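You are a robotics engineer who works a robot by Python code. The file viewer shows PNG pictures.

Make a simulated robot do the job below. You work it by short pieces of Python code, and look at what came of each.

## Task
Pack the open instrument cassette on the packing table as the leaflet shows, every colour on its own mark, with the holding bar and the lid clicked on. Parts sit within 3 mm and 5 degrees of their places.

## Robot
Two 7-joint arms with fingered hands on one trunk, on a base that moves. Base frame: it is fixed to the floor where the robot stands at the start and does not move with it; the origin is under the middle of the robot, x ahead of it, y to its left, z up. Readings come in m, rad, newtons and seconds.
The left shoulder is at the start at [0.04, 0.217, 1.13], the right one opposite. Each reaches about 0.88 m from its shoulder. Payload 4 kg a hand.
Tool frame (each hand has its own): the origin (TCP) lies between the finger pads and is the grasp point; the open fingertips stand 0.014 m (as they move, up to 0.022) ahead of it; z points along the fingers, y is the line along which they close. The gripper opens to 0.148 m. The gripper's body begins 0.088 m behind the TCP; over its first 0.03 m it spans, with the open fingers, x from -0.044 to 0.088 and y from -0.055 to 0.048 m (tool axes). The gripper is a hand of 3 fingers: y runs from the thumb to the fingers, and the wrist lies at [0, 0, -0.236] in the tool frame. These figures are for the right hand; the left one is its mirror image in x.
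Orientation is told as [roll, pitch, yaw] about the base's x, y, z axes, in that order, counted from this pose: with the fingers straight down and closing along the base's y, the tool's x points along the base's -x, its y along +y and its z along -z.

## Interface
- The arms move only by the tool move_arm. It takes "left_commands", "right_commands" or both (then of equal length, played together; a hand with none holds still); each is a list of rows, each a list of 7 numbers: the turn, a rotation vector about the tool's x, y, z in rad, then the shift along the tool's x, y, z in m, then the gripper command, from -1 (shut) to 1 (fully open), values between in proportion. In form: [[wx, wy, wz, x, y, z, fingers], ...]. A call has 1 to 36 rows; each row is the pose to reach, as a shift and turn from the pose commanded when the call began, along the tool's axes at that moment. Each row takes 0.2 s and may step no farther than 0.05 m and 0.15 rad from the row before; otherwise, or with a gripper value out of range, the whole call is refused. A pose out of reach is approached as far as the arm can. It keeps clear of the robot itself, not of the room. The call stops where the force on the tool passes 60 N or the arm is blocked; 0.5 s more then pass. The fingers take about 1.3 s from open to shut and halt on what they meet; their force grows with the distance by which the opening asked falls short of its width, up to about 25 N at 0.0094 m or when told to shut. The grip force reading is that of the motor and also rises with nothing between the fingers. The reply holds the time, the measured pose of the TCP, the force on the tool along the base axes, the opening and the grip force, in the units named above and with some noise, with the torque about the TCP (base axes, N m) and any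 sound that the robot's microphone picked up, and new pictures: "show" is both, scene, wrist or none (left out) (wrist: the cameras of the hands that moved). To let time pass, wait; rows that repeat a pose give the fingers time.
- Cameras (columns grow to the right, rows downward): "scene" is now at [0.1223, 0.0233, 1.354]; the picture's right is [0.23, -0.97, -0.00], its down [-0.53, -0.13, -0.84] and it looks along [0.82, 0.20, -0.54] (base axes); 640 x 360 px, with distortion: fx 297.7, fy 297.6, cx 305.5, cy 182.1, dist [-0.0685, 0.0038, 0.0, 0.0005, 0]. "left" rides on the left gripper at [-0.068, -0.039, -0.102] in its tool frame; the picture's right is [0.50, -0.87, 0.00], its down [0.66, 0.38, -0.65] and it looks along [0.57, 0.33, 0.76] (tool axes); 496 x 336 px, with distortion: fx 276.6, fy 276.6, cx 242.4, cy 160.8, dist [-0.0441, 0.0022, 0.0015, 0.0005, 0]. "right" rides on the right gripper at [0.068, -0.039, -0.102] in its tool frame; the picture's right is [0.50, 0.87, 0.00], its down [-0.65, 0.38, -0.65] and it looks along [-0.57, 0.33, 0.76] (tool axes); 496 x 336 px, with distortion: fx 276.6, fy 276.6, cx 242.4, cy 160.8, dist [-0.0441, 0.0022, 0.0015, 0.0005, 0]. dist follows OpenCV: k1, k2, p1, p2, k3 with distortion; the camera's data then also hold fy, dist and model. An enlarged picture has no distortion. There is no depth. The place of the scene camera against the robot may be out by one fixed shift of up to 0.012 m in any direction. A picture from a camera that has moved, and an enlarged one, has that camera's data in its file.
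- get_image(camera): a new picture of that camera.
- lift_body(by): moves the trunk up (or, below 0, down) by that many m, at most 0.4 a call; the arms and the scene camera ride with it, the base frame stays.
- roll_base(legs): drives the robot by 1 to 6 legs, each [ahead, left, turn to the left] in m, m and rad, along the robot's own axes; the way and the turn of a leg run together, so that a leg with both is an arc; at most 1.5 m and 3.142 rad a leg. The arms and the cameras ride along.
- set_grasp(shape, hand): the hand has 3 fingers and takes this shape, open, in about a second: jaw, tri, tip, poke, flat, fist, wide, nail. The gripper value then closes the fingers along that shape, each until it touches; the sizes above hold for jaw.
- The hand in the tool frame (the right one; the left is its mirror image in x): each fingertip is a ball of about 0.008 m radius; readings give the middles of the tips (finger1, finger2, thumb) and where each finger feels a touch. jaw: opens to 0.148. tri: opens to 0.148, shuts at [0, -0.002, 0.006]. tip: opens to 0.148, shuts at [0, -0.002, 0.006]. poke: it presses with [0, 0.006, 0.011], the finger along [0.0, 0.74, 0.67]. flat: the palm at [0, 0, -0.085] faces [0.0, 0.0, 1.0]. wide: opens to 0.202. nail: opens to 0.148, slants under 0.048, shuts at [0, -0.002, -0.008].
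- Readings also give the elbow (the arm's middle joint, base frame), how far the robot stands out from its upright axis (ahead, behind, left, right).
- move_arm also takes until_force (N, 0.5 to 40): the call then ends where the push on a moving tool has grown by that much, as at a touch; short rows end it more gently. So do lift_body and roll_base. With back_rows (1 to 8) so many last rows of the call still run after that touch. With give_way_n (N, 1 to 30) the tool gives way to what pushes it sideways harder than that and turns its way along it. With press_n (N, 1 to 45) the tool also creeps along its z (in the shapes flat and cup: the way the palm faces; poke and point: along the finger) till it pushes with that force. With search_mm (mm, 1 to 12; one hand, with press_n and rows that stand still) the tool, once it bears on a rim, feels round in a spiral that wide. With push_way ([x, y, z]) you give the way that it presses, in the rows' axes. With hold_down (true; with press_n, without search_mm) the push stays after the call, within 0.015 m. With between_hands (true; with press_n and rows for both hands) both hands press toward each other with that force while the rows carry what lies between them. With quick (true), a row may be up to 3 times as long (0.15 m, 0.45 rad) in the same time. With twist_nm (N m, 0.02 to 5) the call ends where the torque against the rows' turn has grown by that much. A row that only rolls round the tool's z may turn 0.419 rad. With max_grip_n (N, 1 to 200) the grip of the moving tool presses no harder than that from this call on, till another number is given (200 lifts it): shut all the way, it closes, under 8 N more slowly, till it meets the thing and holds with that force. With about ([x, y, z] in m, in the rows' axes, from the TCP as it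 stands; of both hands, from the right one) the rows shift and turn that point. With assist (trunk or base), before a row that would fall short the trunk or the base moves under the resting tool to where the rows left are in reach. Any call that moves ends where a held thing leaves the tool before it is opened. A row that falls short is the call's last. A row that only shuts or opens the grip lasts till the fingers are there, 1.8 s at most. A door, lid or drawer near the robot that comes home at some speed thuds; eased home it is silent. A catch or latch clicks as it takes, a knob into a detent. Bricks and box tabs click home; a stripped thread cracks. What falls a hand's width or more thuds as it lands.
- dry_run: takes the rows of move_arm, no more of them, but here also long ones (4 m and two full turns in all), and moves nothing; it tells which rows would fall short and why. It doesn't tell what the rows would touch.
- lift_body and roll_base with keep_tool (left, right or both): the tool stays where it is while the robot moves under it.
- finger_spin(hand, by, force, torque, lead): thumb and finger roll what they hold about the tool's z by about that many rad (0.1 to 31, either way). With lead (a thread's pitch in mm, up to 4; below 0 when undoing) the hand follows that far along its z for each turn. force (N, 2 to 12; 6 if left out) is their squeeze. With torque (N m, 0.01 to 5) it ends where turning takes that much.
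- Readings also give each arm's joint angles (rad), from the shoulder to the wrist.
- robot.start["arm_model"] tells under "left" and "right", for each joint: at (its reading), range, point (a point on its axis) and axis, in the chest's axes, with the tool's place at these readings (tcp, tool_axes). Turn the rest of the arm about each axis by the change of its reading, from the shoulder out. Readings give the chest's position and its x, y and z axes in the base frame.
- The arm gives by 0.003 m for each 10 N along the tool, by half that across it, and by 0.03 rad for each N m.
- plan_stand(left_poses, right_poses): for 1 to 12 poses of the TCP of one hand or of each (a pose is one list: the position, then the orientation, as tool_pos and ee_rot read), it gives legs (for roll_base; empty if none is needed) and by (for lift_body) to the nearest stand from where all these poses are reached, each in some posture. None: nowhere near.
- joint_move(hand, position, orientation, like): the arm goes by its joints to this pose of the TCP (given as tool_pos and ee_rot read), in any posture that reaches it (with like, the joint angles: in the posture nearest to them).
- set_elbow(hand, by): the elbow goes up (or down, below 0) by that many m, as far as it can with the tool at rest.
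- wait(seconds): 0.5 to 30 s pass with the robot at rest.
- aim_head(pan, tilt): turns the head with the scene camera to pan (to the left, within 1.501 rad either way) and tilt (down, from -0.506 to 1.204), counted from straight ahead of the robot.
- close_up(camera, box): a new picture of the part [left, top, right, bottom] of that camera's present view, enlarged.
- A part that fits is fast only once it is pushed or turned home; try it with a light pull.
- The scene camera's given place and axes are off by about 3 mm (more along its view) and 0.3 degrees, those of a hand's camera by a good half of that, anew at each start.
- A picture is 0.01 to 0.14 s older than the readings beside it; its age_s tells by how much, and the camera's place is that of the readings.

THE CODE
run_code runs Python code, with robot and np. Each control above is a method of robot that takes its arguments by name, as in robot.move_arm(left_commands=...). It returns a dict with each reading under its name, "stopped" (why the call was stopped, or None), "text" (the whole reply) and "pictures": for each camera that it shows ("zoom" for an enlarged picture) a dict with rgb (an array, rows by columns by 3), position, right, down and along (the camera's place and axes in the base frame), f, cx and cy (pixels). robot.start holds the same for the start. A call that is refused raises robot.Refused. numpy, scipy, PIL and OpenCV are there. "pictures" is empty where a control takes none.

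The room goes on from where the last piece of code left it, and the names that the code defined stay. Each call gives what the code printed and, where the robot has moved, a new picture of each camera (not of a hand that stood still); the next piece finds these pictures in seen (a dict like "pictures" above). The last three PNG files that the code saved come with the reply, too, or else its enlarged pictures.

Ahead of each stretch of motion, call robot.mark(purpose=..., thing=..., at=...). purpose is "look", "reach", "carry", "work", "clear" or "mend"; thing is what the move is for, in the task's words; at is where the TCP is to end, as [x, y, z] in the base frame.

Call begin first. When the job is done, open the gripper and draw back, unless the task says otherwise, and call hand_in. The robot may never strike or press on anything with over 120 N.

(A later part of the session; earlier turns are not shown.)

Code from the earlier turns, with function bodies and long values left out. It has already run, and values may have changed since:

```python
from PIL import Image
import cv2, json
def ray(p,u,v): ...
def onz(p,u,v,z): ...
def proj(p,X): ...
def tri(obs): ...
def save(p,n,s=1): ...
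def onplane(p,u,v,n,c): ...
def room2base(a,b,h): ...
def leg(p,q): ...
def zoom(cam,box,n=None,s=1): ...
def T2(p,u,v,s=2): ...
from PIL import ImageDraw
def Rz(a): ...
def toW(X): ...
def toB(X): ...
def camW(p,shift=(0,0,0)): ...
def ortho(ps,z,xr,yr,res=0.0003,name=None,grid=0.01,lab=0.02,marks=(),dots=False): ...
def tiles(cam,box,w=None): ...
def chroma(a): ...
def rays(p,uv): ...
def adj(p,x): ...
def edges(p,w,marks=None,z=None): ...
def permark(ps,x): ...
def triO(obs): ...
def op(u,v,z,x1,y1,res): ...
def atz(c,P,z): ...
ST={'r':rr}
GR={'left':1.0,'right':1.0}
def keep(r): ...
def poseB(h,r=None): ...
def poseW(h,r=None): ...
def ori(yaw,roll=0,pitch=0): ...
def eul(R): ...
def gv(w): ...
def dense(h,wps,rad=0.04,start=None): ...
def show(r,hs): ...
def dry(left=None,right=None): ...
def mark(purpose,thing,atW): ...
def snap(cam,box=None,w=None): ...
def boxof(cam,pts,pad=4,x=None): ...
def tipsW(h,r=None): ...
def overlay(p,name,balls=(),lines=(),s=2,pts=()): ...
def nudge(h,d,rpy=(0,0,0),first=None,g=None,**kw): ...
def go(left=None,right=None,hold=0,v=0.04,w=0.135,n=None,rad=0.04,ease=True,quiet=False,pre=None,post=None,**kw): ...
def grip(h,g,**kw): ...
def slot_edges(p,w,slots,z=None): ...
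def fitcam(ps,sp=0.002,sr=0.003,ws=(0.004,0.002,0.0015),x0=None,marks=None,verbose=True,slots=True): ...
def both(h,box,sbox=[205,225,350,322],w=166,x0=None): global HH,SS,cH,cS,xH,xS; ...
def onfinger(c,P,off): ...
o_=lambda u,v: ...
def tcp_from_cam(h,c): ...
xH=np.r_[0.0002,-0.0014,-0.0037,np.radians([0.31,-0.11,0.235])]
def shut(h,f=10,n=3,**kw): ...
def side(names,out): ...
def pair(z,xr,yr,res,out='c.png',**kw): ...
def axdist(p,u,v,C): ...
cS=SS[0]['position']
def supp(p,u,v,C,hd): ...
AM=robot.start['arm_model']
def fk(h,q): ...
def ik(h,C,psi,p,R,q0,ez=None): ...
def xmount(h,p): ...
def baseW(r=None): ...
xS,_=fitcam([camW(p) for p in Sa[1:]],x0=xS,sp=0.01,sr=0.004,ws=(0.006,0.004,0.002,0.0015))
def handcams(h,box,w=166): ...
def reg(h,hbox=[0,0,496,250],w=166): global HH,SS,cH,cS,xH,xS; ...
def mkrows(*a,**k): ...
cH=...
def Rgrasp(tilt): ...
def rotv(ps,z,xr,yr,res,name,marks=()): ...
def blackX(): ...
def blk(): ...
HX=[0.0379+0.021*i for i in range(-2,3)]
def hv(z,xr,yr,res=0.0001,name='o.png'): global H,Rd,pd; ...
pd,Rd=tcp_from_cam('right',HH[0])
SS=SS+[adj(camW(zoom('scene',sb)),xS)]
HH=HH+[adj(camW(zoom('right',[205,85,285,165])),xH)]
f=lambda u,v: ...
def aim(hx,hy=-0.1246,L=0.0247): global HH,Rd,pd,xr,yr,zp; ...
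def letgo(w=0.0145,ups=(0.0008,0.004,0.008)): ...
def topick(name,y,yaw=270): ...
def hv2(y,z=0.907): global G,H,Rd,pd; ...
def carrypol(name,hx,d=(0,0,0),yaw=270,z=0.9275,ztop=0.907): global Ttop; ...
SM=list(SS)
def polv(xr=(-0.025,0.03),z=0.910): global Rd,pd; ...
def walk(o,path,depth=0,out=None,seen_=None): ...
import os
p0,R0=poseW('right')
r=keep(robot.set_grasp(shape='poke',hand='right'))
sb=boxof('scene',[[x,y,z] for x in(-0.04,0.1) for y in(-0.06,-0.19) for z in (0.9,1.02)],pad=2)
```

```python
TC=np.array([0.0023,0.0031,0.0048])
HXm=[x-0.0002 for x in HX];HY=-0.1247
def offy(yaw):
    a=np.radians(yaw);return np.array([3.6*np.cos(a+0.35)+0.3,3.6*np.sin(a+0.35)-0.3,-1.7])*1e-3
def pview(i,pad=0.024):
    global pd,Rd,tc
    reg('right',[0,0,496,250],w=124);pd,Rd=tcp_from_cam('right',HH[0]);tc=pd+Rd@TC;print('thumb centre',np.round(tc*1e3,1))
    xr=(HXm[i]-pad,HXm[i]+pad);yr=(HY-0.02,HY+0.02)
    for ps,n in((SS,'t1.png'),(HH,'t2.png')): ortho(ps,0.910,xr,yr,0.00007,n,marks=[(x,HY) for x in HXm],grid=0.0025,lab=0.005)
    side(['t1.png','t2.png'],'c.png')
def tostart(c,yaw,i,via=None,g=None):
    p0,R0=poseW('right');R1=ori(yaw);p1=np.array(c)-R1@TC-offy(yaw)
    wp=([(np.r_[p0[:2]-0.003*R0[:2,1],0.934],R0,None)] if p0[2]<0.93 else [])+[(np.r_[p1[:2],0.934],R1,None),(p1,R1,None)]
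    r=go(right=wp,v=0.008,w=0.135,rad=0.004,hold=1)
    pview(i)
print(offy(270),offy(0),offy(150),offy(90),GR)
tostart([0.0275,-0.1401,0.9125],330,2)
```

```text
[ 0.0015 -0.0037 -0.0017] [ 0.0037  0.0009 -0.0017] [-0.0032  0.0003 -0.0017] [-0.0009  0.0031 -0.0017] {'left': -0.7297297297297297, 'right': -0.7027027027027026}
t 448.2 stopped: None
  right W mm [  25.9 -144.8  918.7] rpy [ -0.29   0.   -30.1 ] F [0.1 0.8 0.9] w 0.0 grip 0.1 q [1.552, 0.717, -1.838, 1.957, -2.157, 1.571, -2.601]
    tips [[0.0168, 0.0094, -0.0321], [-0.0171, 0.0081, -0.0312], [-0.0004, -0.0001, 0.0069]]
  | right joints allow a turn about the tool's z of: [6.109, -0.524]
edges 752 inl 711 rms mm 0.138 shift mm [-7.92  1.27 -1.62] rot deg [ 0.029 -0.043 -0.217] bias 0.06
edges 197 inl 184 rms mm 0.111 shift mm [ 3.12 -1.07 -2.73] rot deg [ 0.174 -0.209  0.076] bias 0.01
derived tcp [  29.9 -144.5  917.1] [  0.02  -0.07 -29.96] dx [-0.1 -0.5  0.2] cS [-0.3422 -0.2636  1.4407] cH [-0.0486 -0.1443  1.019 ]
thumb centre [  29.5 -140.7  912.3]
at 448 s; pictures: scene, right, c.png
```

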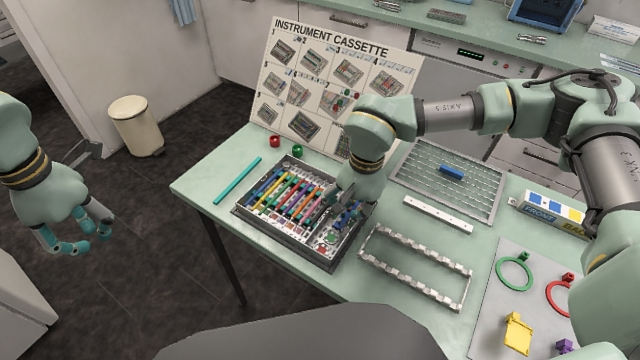

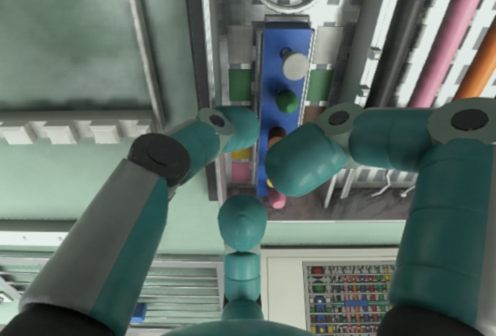

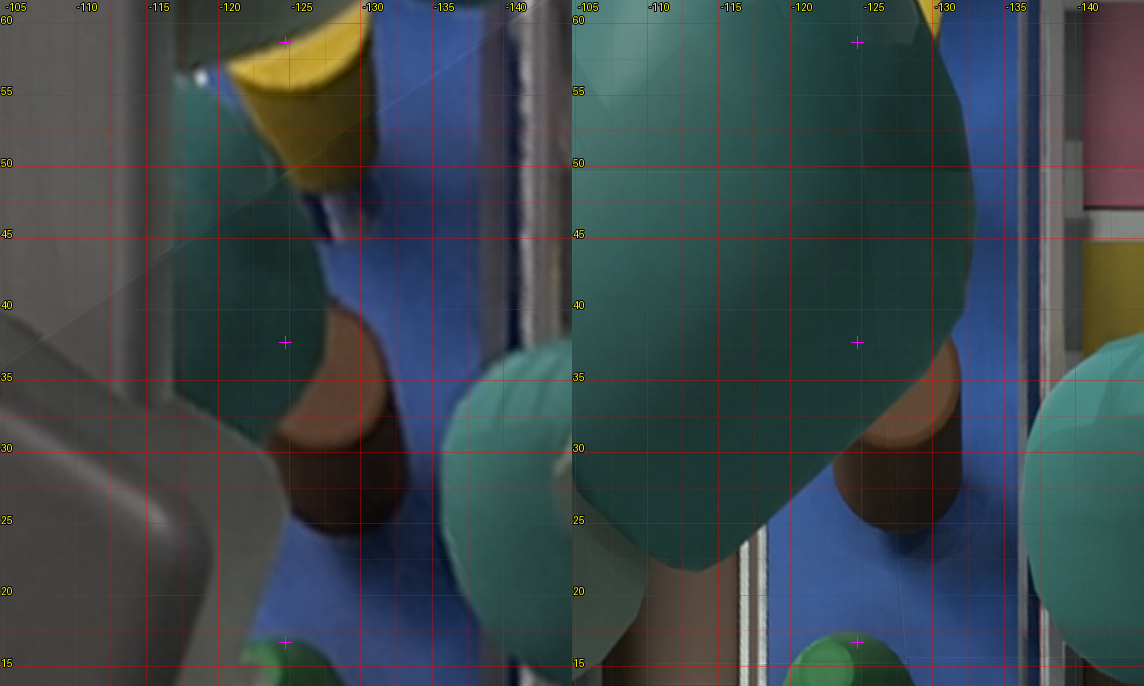

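```python
TC=np.array([0.0023,-0.0016,0.0069])
def push(ds,i):
    p0,R0=poseW('right')
    r=go(right=[(p0+np.r_[d,0][:3]*1e-3,R0,None) for d in ds],v=0.0015,rad=0.0005,quiet=True)
    pview(i)
push([(2.0,6.2),(4.3,8.9)],2)
```

```text
edges 791 inl 744 rms mm 0.144 shift mm [-7.98  1.2  -1.99] rot deg [ 0.042 -0.063 -0.208] bias 0.07
edges 209 inl 207 rms mm 0.094 shift mm [ 2.04 -0.9  -2.45] rot deg [ 0.213 -0.222  0.04 ] bias 0.01
derived tcp [  33.4 -135.5  916.8] [  0.01  -0.08 -29.96] dx [-1.2 -0.3  0.5] cS [-0.3422 -0.2637  1.4403] cH [-0.0451 -0.1353  1.0187]
thumb centre [  30.6 -135.7  909.9]
at 451 s; pictures: scene, right, c.png
```

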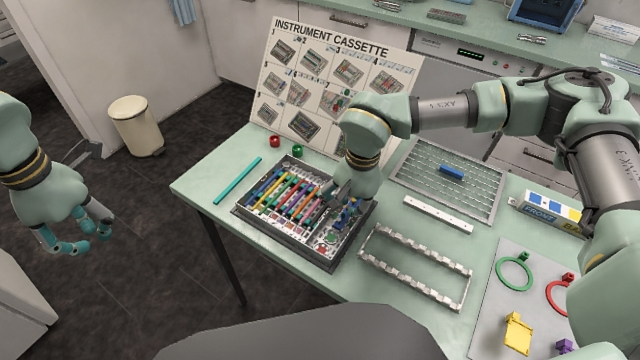

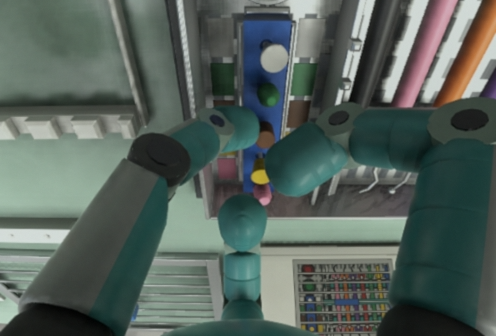

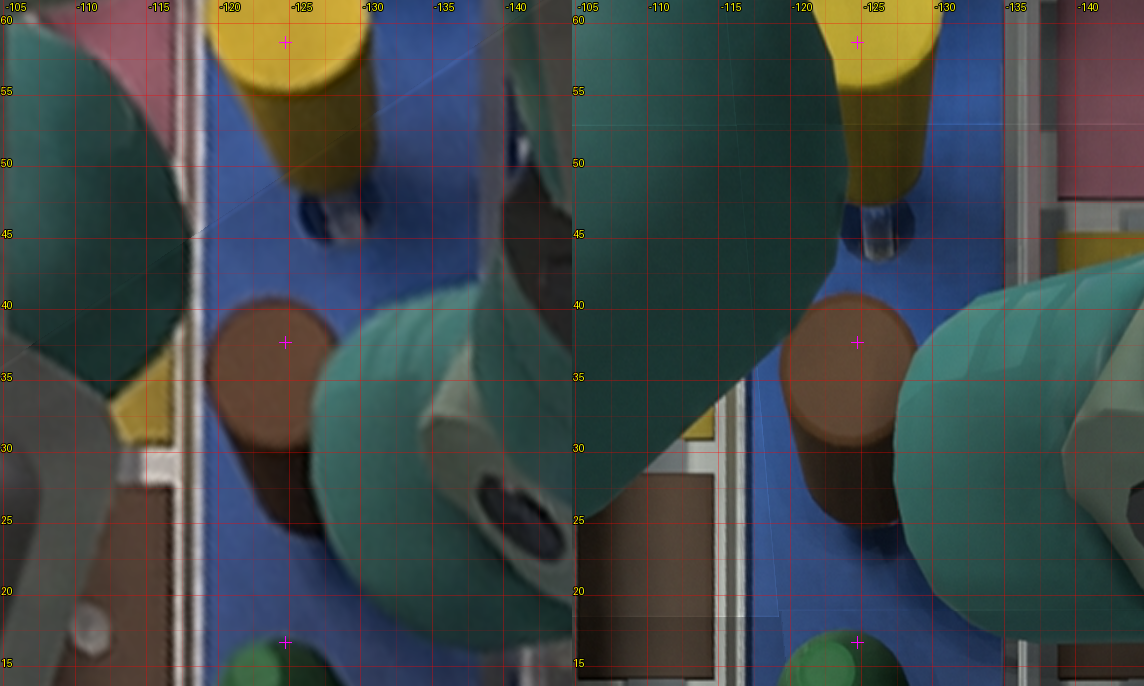

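```python
def pushto(pts,i,v=0.002):
    p0,R0=poseW('right')
    r=go(right=[(p0+np.r_[np.array(q)*1e-3-tc[:2],0],R0,None) for q in pts],v=v,rad=0.001,quiet=True)
    pview(i)
pushto([(28.0,-138.0),(23.2,-133.8),(23.4,-132.6),(26.9,-131.9)],2)
```

```text
edges 800 inl 750 rms mm 0.137 shift mm [-8.1   1.35 -1.89] rot deg [ 0.021 -0.071 -0.218] bias 0.07
edges 238 inl 233 rms mm 0.092 shift mm [ 3.01 -0.71 -4.37] rot deg [ 0.167 -0.206 -0.047] bias 0.01
derived tcp [  30.1 -133.1  917.3] [ -0.02  -0.05 -29.99] dx [-0.2 -0.1 -1.5] cS [-0.3424 -0.2636  1.4404] cH [-0.0483 -0.1328  1.0192]
thumb centre [  27.3 -133.4  910.4]
at 453 s; pictures: scene, right, c.png
```

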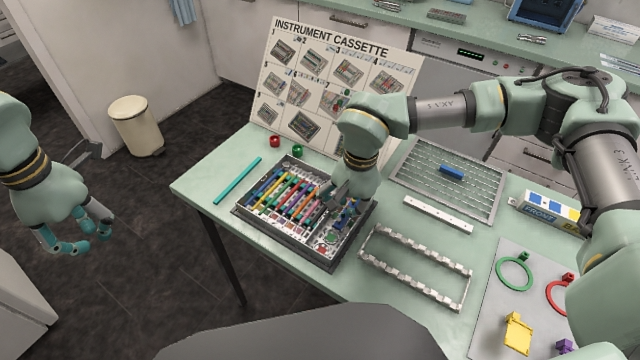

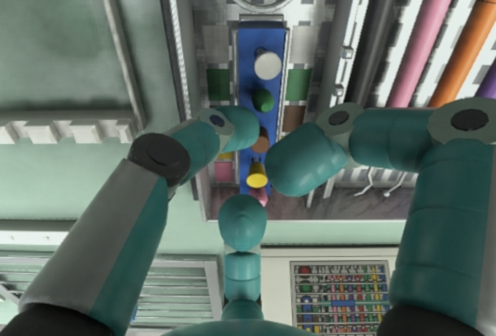

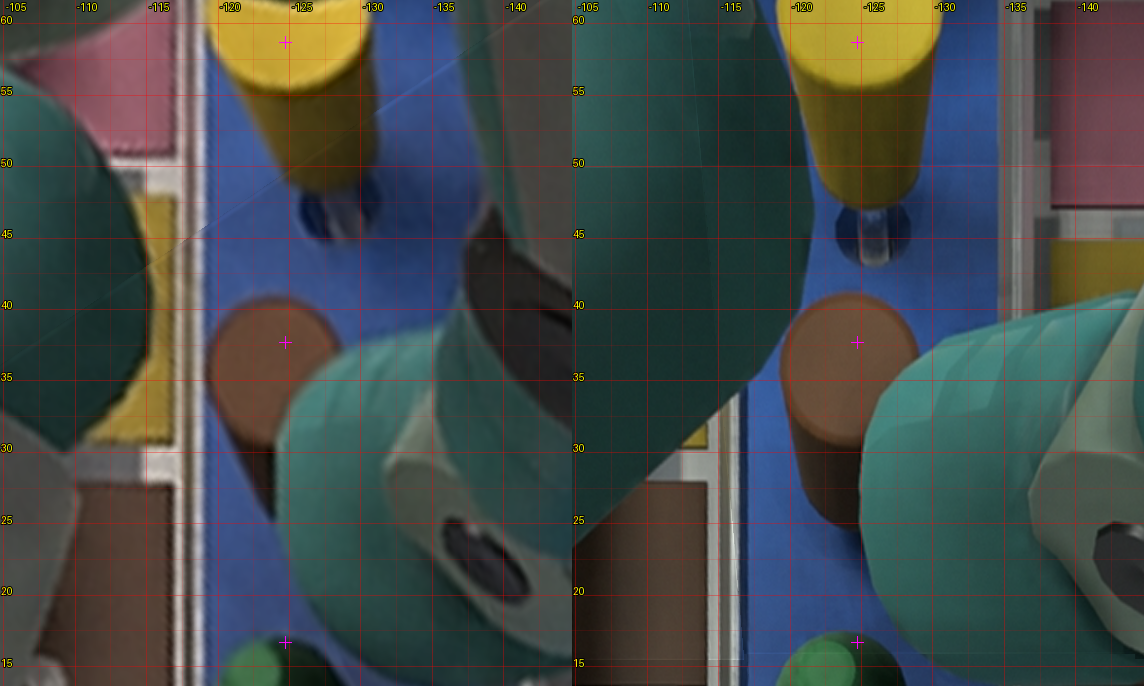

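```python
def pushr(pts,yaw,i,v=0.002,dz=0):
    p0,R0=poseW('right');R1=ori(yaw)
    def P(q): return p0+np.r_[np.array(q)*1e-3-tc[:2],dz*1e-3]+R0@TC-R1@TC+(offy(eul(R0)[2])-offy(yaw))
    r=go(right=[(P(q),R1,None) for q in pts],v=v,rad=0.001,quiet=True)
    pview(i)
pushr([(24.4,-132.0),(27.6,-130.9)],305,2,dz=1.8)
```

```text
edges 847 inl 774 rms mm 0.141 shift mm [-8.1   1.54 -1.58] rot deg [-0.001 -0.06  -0.213] bias 0.07
edges 206 inl 198 rms mm 0.052 shift mm [ 2.25 -2.82 -2.73] rot deg [ 0.154 -0.249  0.023] bias -0.02
derived tcp [  29.6 -131.   919.7] [  0.36   0.13 -54.74] dx [-0.4 -0.9  0.2] cS [-0.3424 -0.2633  1.4407] cH [-0.0419 -0.0986  1.0216]
thumb centre [  27.  -130.   912.8]
at 454 s; pictures: scene, right, c.png
```

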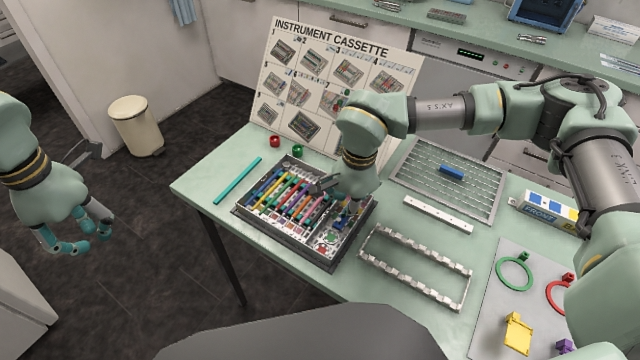

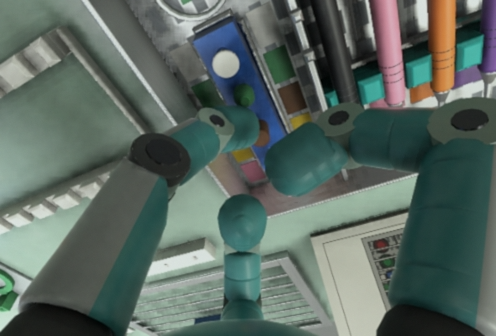

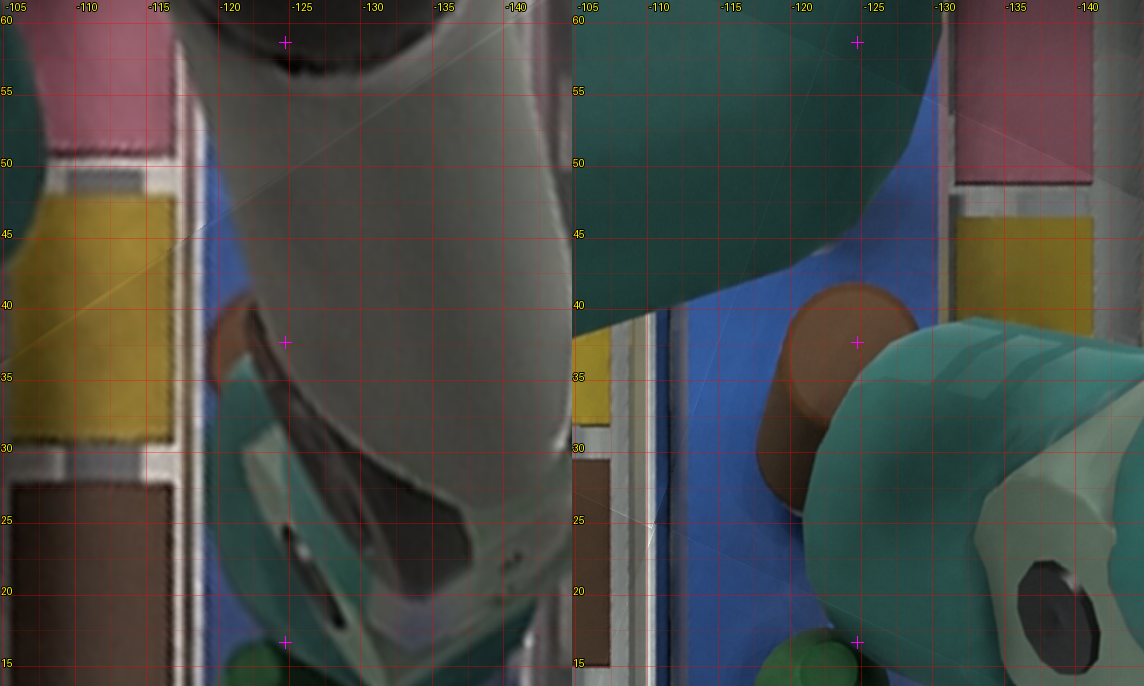

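```python
push([(1.9,0.5)],2)
```

```text
edges 860 inl 791 rms mm 0.144 shift mm [-8.23  1.42 -1.73] rot deg [ 0.006 -0.069 -0.216] bias 0.07
edges 216 inl 207 rms mm 0.052 shift mm [ 2.55 -2.68 -2.66] rot deg [ 0.138 -0.257  0.082] bias -0.01
derived tcp [  31.9 -130.5  919.2] [  0.36   0.13 -54.66] dx [-0.1 -0.8  0.3] cS [-0.3424 -0.2634  1.4406] cH [-0.0396 -0.0981  1.0211]
thumb centre [  29.3 -129.5  912.3]
at 455 s; pictures: scene, c.png
```

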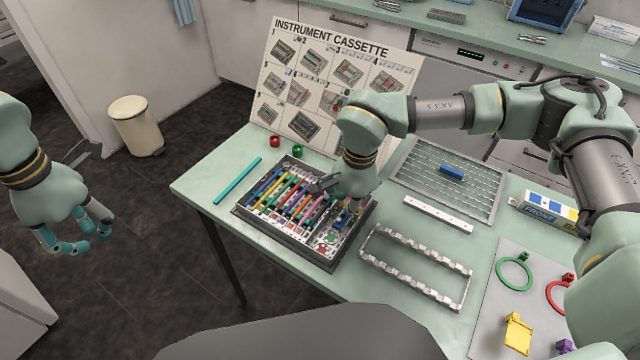

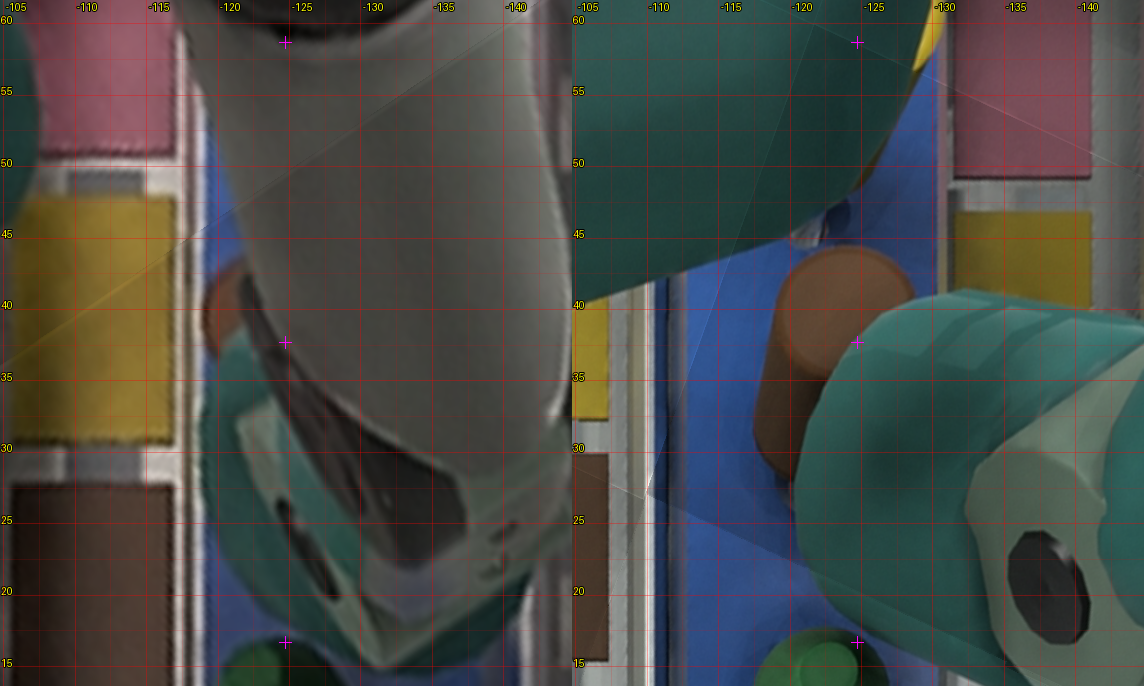

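```python
Pw=[[x,y,z] for x in(-0.012,0.004) for y in(-0.132,-0.116) for z in (0.892,0.911)]
sb=boxof('scene',Pw,pad=2);Zs=adj(camW(zoom('scene',sb)),xS)
hb=boxof('right',Pw,pad=4);Zh_=adj(camW(zoom('right',hb)),xH)
ortho(Zs,0.8946,(-0.012,0.014),(-0.135,-0.11),0.00005,'t1.png',grid=0.001,lab=0.005)
ortho(Zh_,0.8946,(-0.012,0.014),(-0.137,-0.112),0.00005,'t2.png',grid=0.001,lab=0.005);side(['t1.png','t2.png'],'c.png')
print(cS,cH)
```

```text
[-0.3424 -0.2634  1.4406] [-0.0396 -0.0981  1.0211]
at 455 s; pictures: c.png
```

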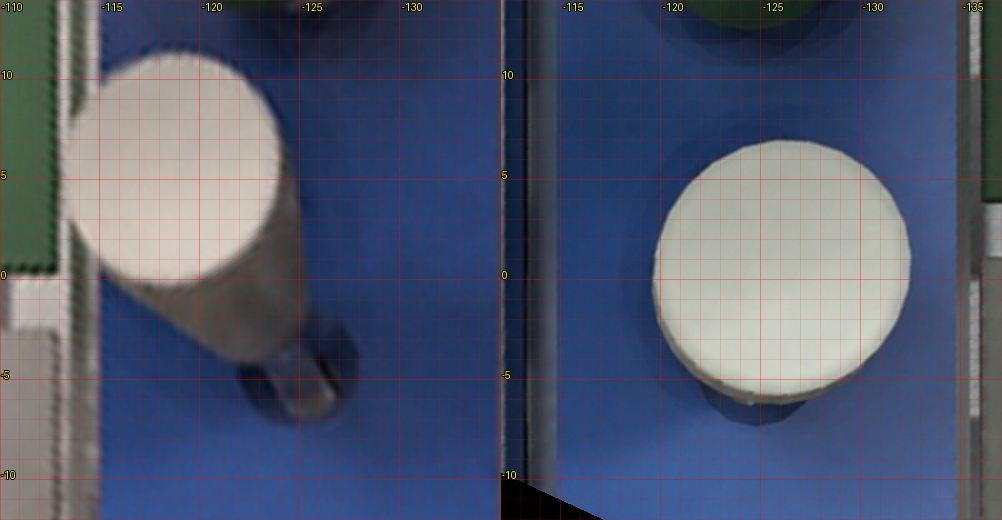

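```python
from scipy import ndimage as ndi
RT=[5.55,2.15,5.0,5.65,3.6];PN=['white','green','brown','yellow','pink']
HXm=[-0.00435+0.021*i for i in range(5)];HY=-0.1248
def findtop(ps,i,dbg=None):
    res=0.0001;half=0.011;xr=(HXm[i]-half,HXm[i]+half);yr=(HY-half,HY+half)
    im=ortho(ps,0.910,xr,yr,res);hsv=cv2.cvtColor(im,cv2.COLOR_RGB2HSV)
    teal=(hsv[...,0]>=76)&(hsv[...,0]<=98)&(hsv[...,1]>70);bad=ndi.binary_dilation(teal|(im.sum(2)==0),iterations=3)
    L=np.log(ndi.gaussian_filter(im.astype(float),(1.2,1.2,0))+12);gy=np.gradient(L,axis=0);gx=np.gradient(L,axis=1)
    th=np.linspace(0,2*np.pi,90,endpoint=False);best=(-1,)
    c0=im.shape[0]/2-.5;d=np.arange(-35,36);U,V=np.meshgrid(c0+d,c0+d);S=np.zeros(U.shape);Nn=np.zeros(U.shape)
    for a in th:
        G=np.minimum(np.linalg.norm(gx*np.cos(a)+gy*np.sin(a),axis=2),0.05 if i!=1 else 0.03);G[bad]=0
        S+=ndi.map_coordinates(G,[V+RT[i]*10*np.sin(a),U+RT[i]*10*np.cos(a)],order=1)
    if i==1:
        g=im[...,1].astype(float)*((hsv[...,0]>50)&(hsv[...,0]<76));yy,xx=np.mgrid[-19:20,-19:20];k=(xx**2+yy**2<=19**2).astype(float)
        S=S*ndi.map_coordinates(ndi.convolve(g,k/k.sum()),[V,U],order=1)/100
    k=np.unravel_index(S.argmax(),S.shape);t=np.array([-d[k[0]],-d[k[1]]])*0.1
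    if dbg:
        o=Image.fromarray(im).resize((440,440));dr=ImageDraw.Draw(o);u,v,R_=U[k]*2,V[k]*2,RT[i]*20
        dr.ellipse([u-R_,v-R_,u+R_,v+R_],outline=(255,0,0));dr.line([(214,220),(226,220)],fill=(255,0,255));dr.line([(220,214),(220,226)],fill=(255,0,255));o.save(dbg)
    return t,round(float(S.max()),2)
for i in range(3): print(PN[i],findtop(HH,i,'t%d.png'%i),findtop(SM,i))
for i in (3,4): print(PN[i],findtop(SM,i,'t%d.png'%i))
side(['t%d.png'%i for i in range(5)],'c.png')
```

```text
white (array([0.2, 2.2]), 4.5) (array([-2. ,  2.2]), 4.48)
green (array([-2.3,  2.4]), 2.26) (array([-2.8,  1.9]), 2.48)
brown (array([2.2, 1. ]), 2.97) (array([-1.9, -2.1]), 4.5)
yellow (array([2.4, 0.3]), 4.5)
pink (array([1.5, 2.4]), 4.41)
at 455 s; pictures: none, as the robot has not moved
```

```python
for i in range(3): findtop(HH,i,'u%d.png'%i)
for i in (1,3,4): findtop(SM,i,'v%d.png'%i)
side(['u0.png','u1.png','u2.png'],'k1.png');side(['v1.png','v3.png','v4.png'],'k2.png')
```

```text
at 455 s; pictures: k1.png, k2.png
```

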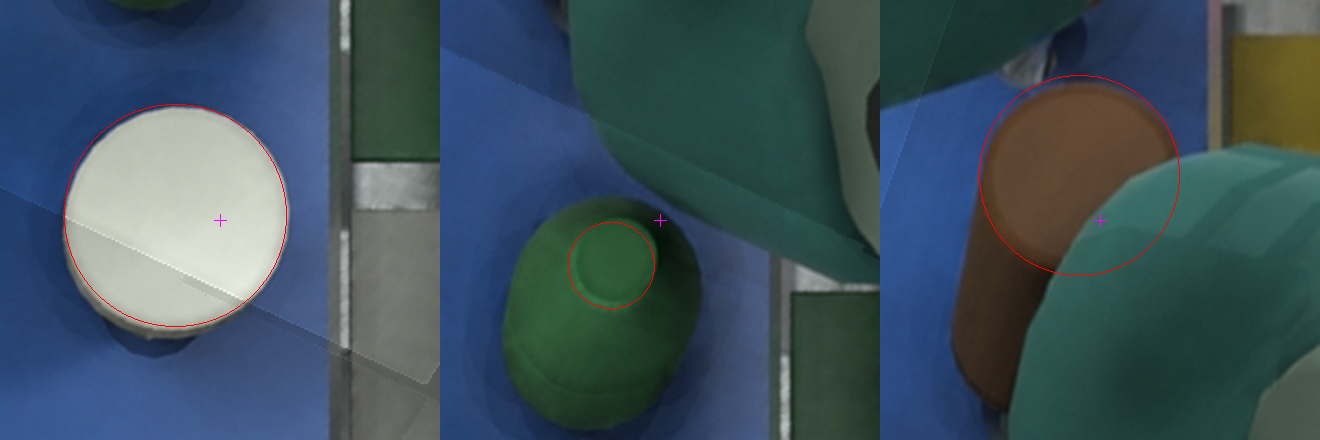

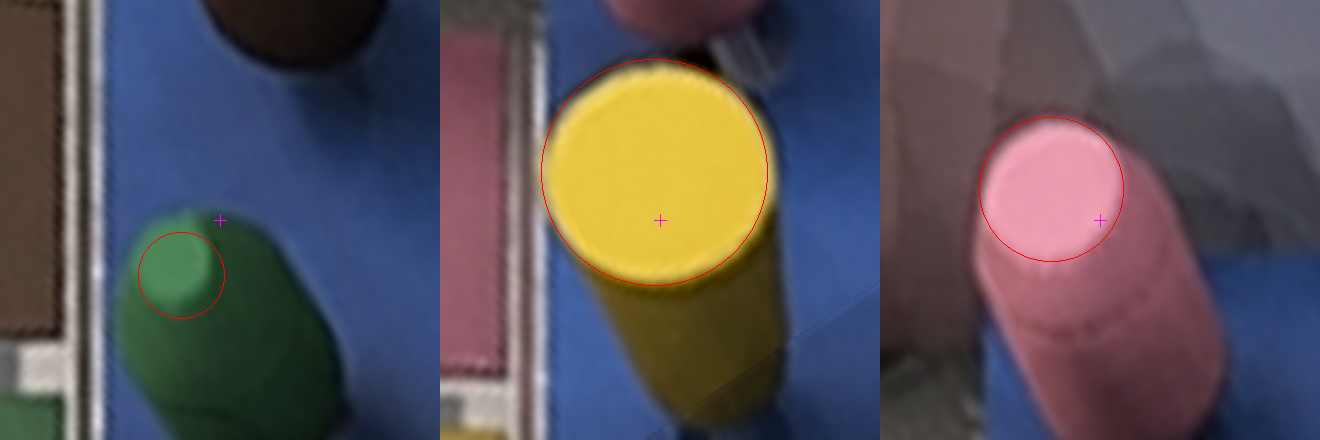

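```python
RT=[5.5,1.85,4.75,5.6,3.45]
def findtop(ps,i,dbg=None):
    res=0.0001;half=0.011;xr=(HXm[i]-half,HXm[i]+half);yr=(HY-half,HY+half)
    im=ortho(ps,0.910,xr,yr,res);hsv=cv2.cvtColor(im,cv2.COLOR_RGB2HSV)
    teal=(hsv[...,0]>=76)&(hsv[...,0]<=98)&(hsv[...,1]>70);bad=ndi.binary_dilation(teal|(im.sum(2)==0),iterations=3)
    L=np.log(ndi.gaussian_filter(im.astype(float),(1.2,1.2,0))+12);gy=np.gradient(L,axis=0);gx=np.gradient(L,axis=1)
    c0=im.shape[0]/2-.5;d=np.arange(-32,33);U,V=np.meshgrid(c0+d,c0+d);S=np.zeros(U.shape)
    for a in np.linspace(0,2*np.pi,90,endpoint=False):
        G=np.linalg.norm(gx*np.cos(a)+gy*np.sin(a),axis=2);G=G/(G+0.08);G[bad]=0
        S+=ndi.map_coordinates(G,[V+RT[i]*10*np.sin(a),U+RT[i]*10*np.cos(a)],order=1)
    if i==1:
        g=im[...,1].astype(float)*((hsv[...,0]>50)&(hsv[...,0]<76));yy,xx=np.mgrid[-17:18,-17:18];k=(xx**2+yy**2<=17**2).astype(float)
        S=S*(ndi.map_coordinates(ndi.convolve(g,k/k.sum()),[V,U],order=1)/100)**2
    k=np.unravel_index(S.argmax(),S.shape);t=np.array([-d[k[0]],-d[k[1]]])*0.1
    if dbg:
        o=Image.fromarray(im).resize((440,440));dr=ImageDraw.Draw(o);u,v,R_=U[k]*2,V[k]*2,RT[i]*20
        dr.ellipse([u-R_,v-R_,u+R_,v+R_],outline=(255,0,0));dr.line([(214,220),(226,220)],fill=(255,0,255));dr.line([(220,214),(220,226)],fill=(255,0,255));o.save(dbg)
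    return t,round(float(S.max()),2)
import io,contextlib
def pm(i):
    global pd,Rd,tc,tt
    with contextlib.redirect_stdout(io.StringIO()): reg('right',[0,0,496,250],w=124)
    pd,Rd=tcp_from_cam('right',HH[0]);tc=pd+Rd@TC
    th,sh=findtop(HH,i,'u0.png');ts,ss=findtop(SS,i,'u1.png');side(['u0.png','u1.png'],'c.png');tt=th
    top=np.array([HXm[i],HY])*1e3+th;n=Rd[:2,1]/np.linalg.norm(Rd[:2,1])
    print(PN[i],'hand',th,sh,'scene',ts,ss,'thumb',np.round(tc*1e3,1),'dist along',round((top-tc[:2]*1e3)@n,2),'across',round((top-tc[:2]*1e3)@[-n[1],n[0]],2))
def start(i,t,nu,D,z=0.9125,side_=(0,0)):
    n=np.array([np.cos(np.radians(nu)),np.sin(np.radians(nu))]);yaw=nu-90
    c=np.r_[np.array([HXm[i],HY])+(np.array(t)-D*n+np.array(side_))*1e-3,z]
    p0,R0=poseW('right');R1=ori(yaw);p1=c-R1@TC-offy(yaw)
    mark('mend',PN[i]+' polisher',p1)
    wp=[(np.r_[p0[:2]-0.001*R0[:2,1],p0[2]+0.006],R0,None),(np.r_[p0[:2]-0.001*R0[:2,1],0.934],R0,None),(np.r_[p1[:2],0.934],R1,None),(p1,R1,None)]
    r=go(right=wp,v=0.008,w=0.14,rad=0.004,hold=1,quiet=True)
    pm(i)
def step(d,i,dz=0):
    p0,R0=poseW('right');go(right=[(p0+np.r_[d,dz]*1e-3,R0,None)],v=0.0015,quiet=True);pm(i)
print([findtop(HH,i) for i in range(3)])
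start(1,(-2.1,2.2),-80,12.0,z=0.9115)
```

```text
[(array([0.1, 2.1]), 66.13), (array([-1.8,  1.9]), 33.01), (array([2.2, 1. ]), 35.71)]
green hand [-0.4  1.9] 22.83 scene [-2.5  1.8] 0.03 thumb [  12.3 -111.5  912.5] dist along 11.95 across 1.81
at 460 s; pictures: scene, right, c.png
```

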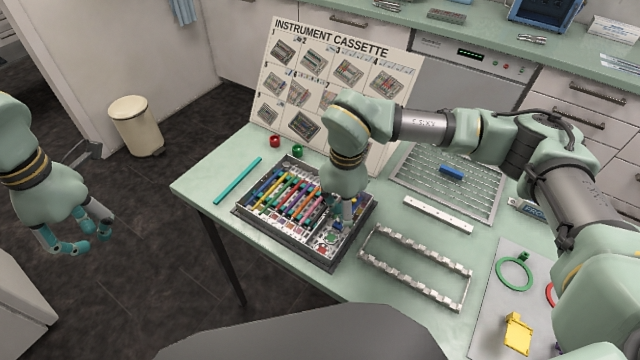

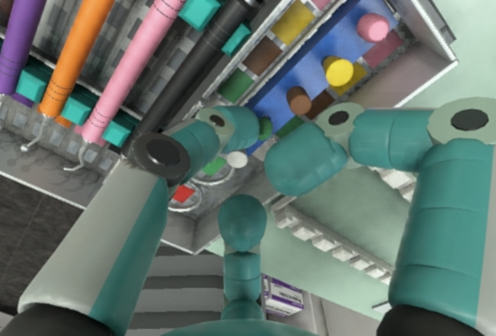

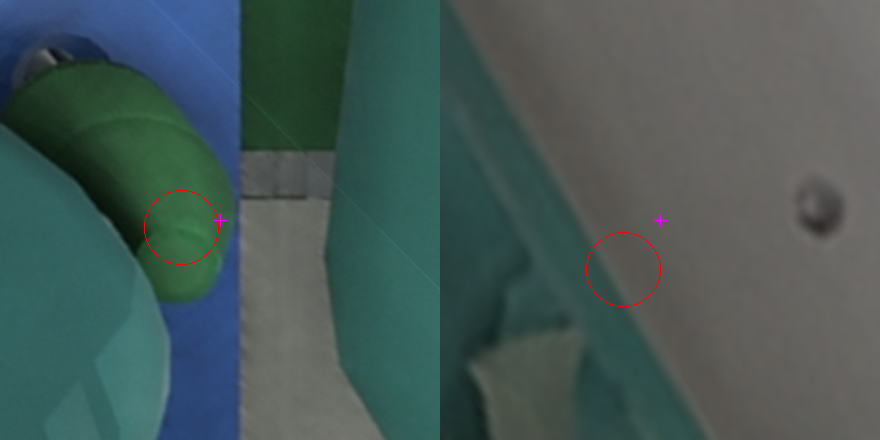

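```python
step((0.6,-5.0),1)
```

```text
green hand [ 0.4 -1.7] 22.16 scene [ 3.  -0.5] 0.03 thumb [  12.  -116.6  910.6] dist along 10.63 across 3.24
at 461 s; pictures: scene, right, c.png
```

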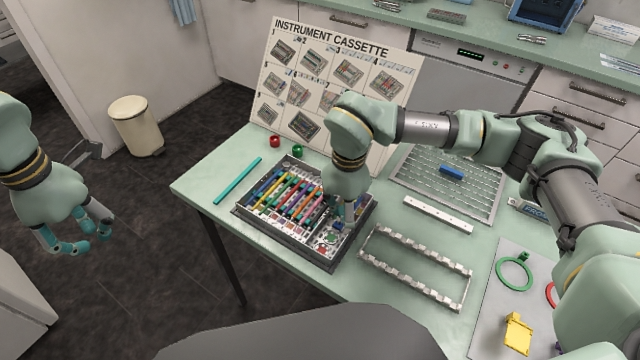

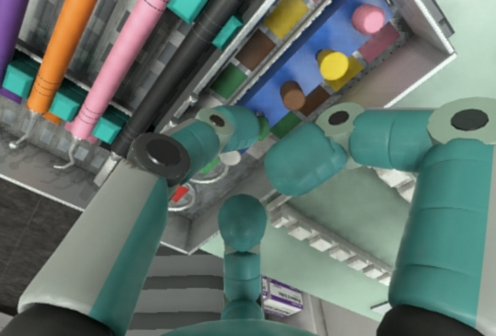

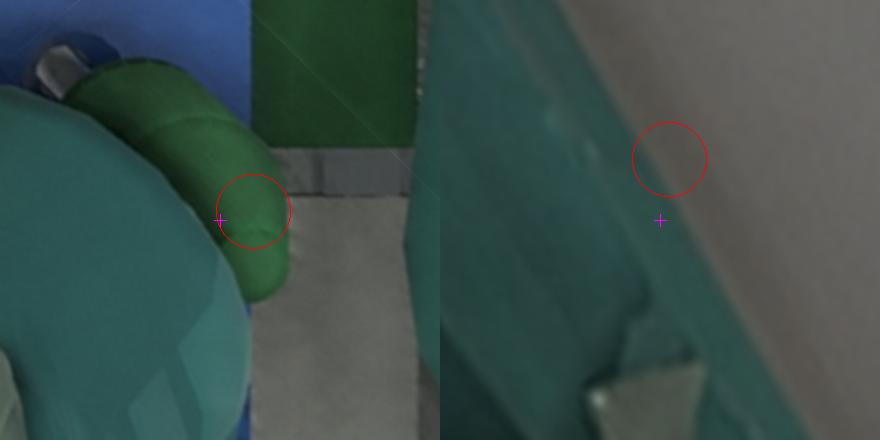

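```python
mark('clear','polishers',[0.05,-0.36,1.01])
p0,R0=poseW('right')
r=go(right=[(np.r_[p0[:2]-0.002*R0[:2,1],p0[2]+0.008],R0,None),(np.r_[p0[:2]-0.002*R0[:2,1],0.96],R0,None),(np.array([0.05,-0.36,1.01]),ori(150),None)],v=0.035,rad=0.02)
reg(None);SM2=list(SS)
for i in range(5): print(PN[i],findtop(SS,i))
ortho(SS,0.910,(-0.02,0.095),(-0.145,-0.105),0.00012,'c.png',marks=[(x,HY) for x in HXm],grid=0.005,lab=0.01)
print(baseW(),poseW('left'))
```

```text
t 464.1 stopped: None
  right W mm [  51.5 -358.5 1008.7] rpy [ -0.23   0.11 149.59] F [-0.1 -0.   0. ] w 0.0 grip 0.0 q [1.222, 1.391, -1.169, 2.389, -2.255, 2.03, 0.061]
    tips [[0.0168, 0.0094, -0.0321], [-0.0171, 0.0081, -0.0312], [-0.0004, -0.0001, 0.0069]]
  | right joints allow a turn about the tool's z of: [3.491, -3.142]
edges 1083 inl 1017 rms mm 0.133 shift mm [-8.35  1.45 -1.6 ] rot deg [ 0.001 -0.075 -0.222] bias 0.06
white (array([0.2, 2.4]), 65.54)
green (array([-2.3, -1.4]), 78.35)
brown (array([2. , 1.2]), 54.93)
yellow (array([2.4, 0. ]), 65.17)
pink (array([1.6, 2.4]), 51.78)
[-0.4244 -0.3322  0.7955] (array([-0.338 ,  0.1696,  1.028 ]), array([[-0.7318, -0.6815,  0.0063],
       [-0.6816,  0.7318, -0.0009],
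       [-0.004 , -0.005 , -1.    ]]))
at 464 s; pictures: scene, right, c.png
```

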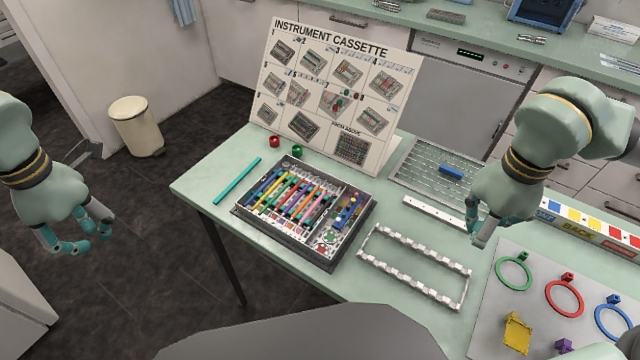

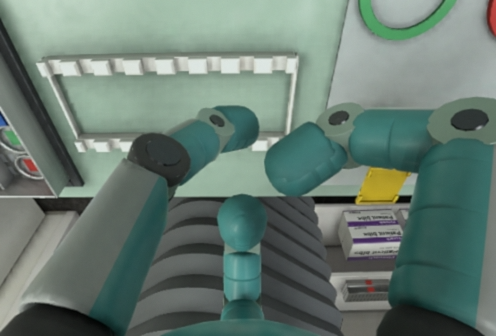

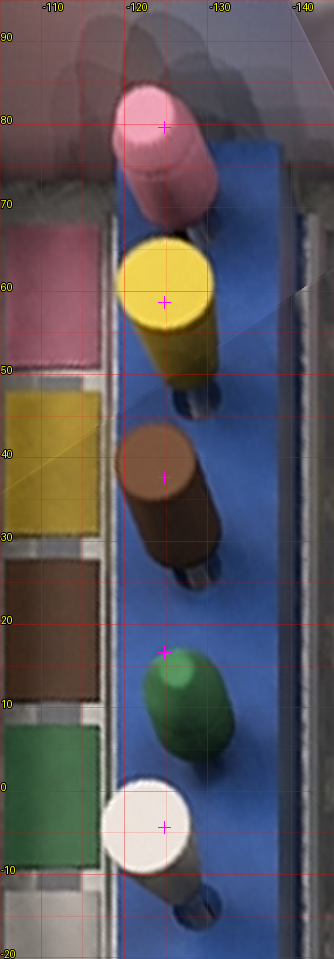

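```python
ql=np.array(ST['r']['left_joint angles']);qr=np.array(ST['r']['right_joint angles']);print(ql,qr,AM['left']['range'])
LP=[('gcup',[0.141,0.086,0.905],-90),('gring',[-0.037,-0.1245,0.92],-90),('rcup',[0.138,0.161,0.905],-90),('rring',[-0.075,-0.1245,0.925],-150),('rring',[-0.075,-0.1245,0.925],-30),('bar',[-0.021,0.153,0.895],-180),('bar',[-0.021,0.153,0.895],0),('barpl',[0,0,0.915],-90)]
RP=[('lid',[0.29,-0.29,0.905],90),('lidpl',[0,-0.034,0.935],90),('bar',[0,-0.07,0.92],150)]
for b in [(-0.365,-0.11,8),(-0.375,-0.13,15),(-0.37,-0.16,10)]:
    C=np.array([b[0]+0.005,b[1],1.24]);print(b)
    q=ql.copy()
    for n,p,y in LP:
        q0=q.copy();q,e,el=ik('left',C,b[2],p,ori(y),q0);print('  L',n,y,q,e,el)
    q=qr.copy()
    for n,p,y in RP:
        q,e,el=ik('right',C,b[2],p,ori(y),q);print('  R',n,y,q,e,el)
```

```text
[ 1.751  1.038 -1.733  2.091 -2.073  1.829 -1.148] [ 1.222  1.391 -1.169  2.389 -2.255  2.03   0.061] [[-1.15192, 2.96706], [-0.40143, 2.56563], [-2.56563, 2.56563], [0.03491, 2.51327], [-2.86234, 2.86234], [-2.86234, 2.86234], [-3.00197, 3.00197]]
(-0.365, -0.11, 8)
  L gcup -90 [ 1.55  0.44 -1.88  1.54 -2.    1.49 -2.61] 0.0 [-0.03  0.29  1.23]
  L gring -90 [ 1.48  0.05 -1.78  2.   -2.26  1.7  -1.82] 0.0 [0.01 0.15 1.2 ]
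  L rcup -90 [ 1.52  0.6  -1.83  1.55 -2.05  1.53 -2.77] 0.0 [-0.07  0.33  1.22]
  L rring -150 [ 1.55  0.01 -1.84  2.12 -2.21  1.61 -2.67] 0.0 [0.01 0.13 1.23]
  L rring -30 [ 1.19  0.05 -1.52  2.12 -2.69  2.25 -1.01] 0.0 [-0.02  0.14  1.11]
  L bar -180 [ 1.57  0.82 -1.99  2.2  -2.25  1.47 -3.86] 0.0 [-0.12  0.39  1.23]
  L bar 0 [ 2.08 -0.23 -2.57  2.51 -2.51  1.04 -5.  ] 133.0 [-0.03  0.06  1.39]
  L barpl -90 [ 1.69 -0.22 -2.57  0.89 -2.86 -1.98 -5.  ] 77.6 [0.01 0.07 1.26]
  R lid 90 [ 1.29  0.51 -1.32  1.   -2.43  1.87  0.02] 0.0 [ 0.05 -0.43  1.16]
  R lidpl 90 [ 1.17  0.16 -1.36  1.95 -2.75  2.33  0.98] 0.0 [ 0.05 -0.3   1.11]
  R bar 150 [ 1.27  0.28 -1.52  2.04 -2.53  2.05  0.14] 0.0 [ 0.06 -0.34  1.14]
(-0.375, -0.13, 15)
  L gcup -90 [ 1.54  0.29 -1.86  1.35 -1.97  1.51 -2.79] 0.0 [-0.07  0.26  1.22]
  L gring -90 [ 1.48 -0.01 -1.77  1.93 -2.24  1.7  -1.97] 0.0 [-0.03  0.15  1.2 ]
  L rcup -90 [ 1.5   0.43 -1.8   1.34 -2.03  1.56 -2.95] 0.0 [-0.09  0.3   1.21]
  L rring -150 [ 1.54 -0.03 -1.83  2.06 -2.2   1.62 -2.83] 0.0 [-0.03  0.14  1.22]
  L rring -30 [ 1.19  0.01 -1.51  2.06 -2.69  2.25 -1.16] 0.0 [-0.06  0.15  1.11]
  L bar -180 [ 1.52  0.72 -1.9   2.05 -2.21  1.51 -4.05] 0.0 [-0.17  0.38  1.22]
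  L bar 0 [ 2.2  -0.33 -2.57  2.51 -2.55  0.93 -5.  ] 148.1 [-0.08  0.03  1.42]
  L barpl -90 [ 1.57 -0.35 -2.57  0.57 -2.86 -2.17 -5.  ] 76.0 [-0.03  0.04  1.22]
  R lid 90 [ 1.26  0.65 -1.29  1.11 -2.43  1.88  0.09] 0.0 [ 0.06 -0.44  1.16]
  R lidpl 90 [ 1.17  0.24 -1.33  1.96 -2.75  2.33  1.04] 0.0 [ 0.06 -0.3   1.11]
  R bar 150 [ 1.26  0.36 -1.5   2.05 -2.54  2.05  0.19] 0.0 [ 0.07 -0.34  1.14]
(-0.37, -0.16, 10)
  L gcup -90 [ 1.55  0.48 -1.88  1.48 -1.98  1.49 -2.75] 0.0 [-0.06  0.26  1.23]
  L gring -90 [ 1.48  0.16 -1.78  2.07 -2.27  1.71 -1.9 ] 0.0 [-0.01  0.15  1.2 ]
  L rcup -90 [ 1.51  0.62 -1.81  1.44 -2.04  1.54 -2.94] 0.0 [-0.09  0.3   1.22]
  L rring -150 [ 1.54  0.13 -1.84  2.2  -2.25  1.63 -2.76] 0.0 [-0.01  0.14  1.22]
  L rring -30 [ 1.17  0.16 -1.48  2.2  -2.71  2.28 -1.12] 0.0 [-0.04  0.15  1.1 ]
  L bar -180 [ 1.5   0.92 -1.87  2.12 -2.25  1.53 -4.1 ] 0.0 [-0.18  0.37  1.21]
  L bar 0 [ 2.05 -0.16 -2.57  2.51 -2.53  1.14 -5.  ] 154.7 [-0.03  0.04  1.38]
  L barpl -90 [ 1.62 -0.17 -2.57  0.74 -2.86 -2.13 -5.  ] 79.9 [-0.    0.04  1.23]
  R lid 90 [ 1.29  0.45 -1.32  0.99 -2.44  1.87  0.08] 0.0 [ 0.06 -0.44  1.16]
  R lidpl 90 [ 1.19  0.07 -1.37  1.81 -2.74  2.29  1.  ] 0.0 [ 0.04 -0.3   1.11]
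  R bar 150 [ 1.28  0.18 -1.53  1.91 -2.52  2.03  0.16] 0.0 [ 0.06 -0.34  1.14]
at 464 s; pictures: none, as the robot has not moved
```

```python
mark('reach','green cup',[0.141,0.086,0.905])
r=keep(robot.roll_base(legs=[leg(baseW(),np.array([-0.365,-0.11,np.radians(8)]))]));show(r,['left','right']);print(baseW())
r=keep(robot.aim_head(pan=0.03,tilt=1.03))
save(r['pictures']['scene'],'s.png',2)
reg(None)
```

```text
t 467.0 stopped: None
  left W mm [   4.7  239.3 1027.3] rpy [-0.4  -0.17  5.31] F [-0.1 -0.1 -0.8] w 0.0194 grip 0.1 q [1.751, 1.038, -1.733, 2.093, -2.073, 1.829, -1.147]
    tips [[-0.0159, 0.0092, 0.0064], [0.0153, 0.0086, 0.0062], [0.0008, -0.0181, 0.0063]]
  right W mm [ -11.9 -415.7 1008.4] rpy [ -0.11   0.   112.12] F [ 0.2 -0.5  0.6] w 0.0 grip 0.0 q [1.218, 1.395, -1.169, 2.391, -2.251, 2.023, 0.063]
    tips [[0.0168, 0.0094, -0.0321], [-0.0171, 0.0081, -0.0312], [-0.0004, -0.0001, 0.0069]]
[-0.37   -0.1033  0.1385]
edges 953 inl 889 rms mm 0.126 shift mm [-7.06  2.89 -0.48] rot deg [-0.005  0.009 -0.231] bias 0.03
at 468 s; pictures: scene, right, left, s.png
```

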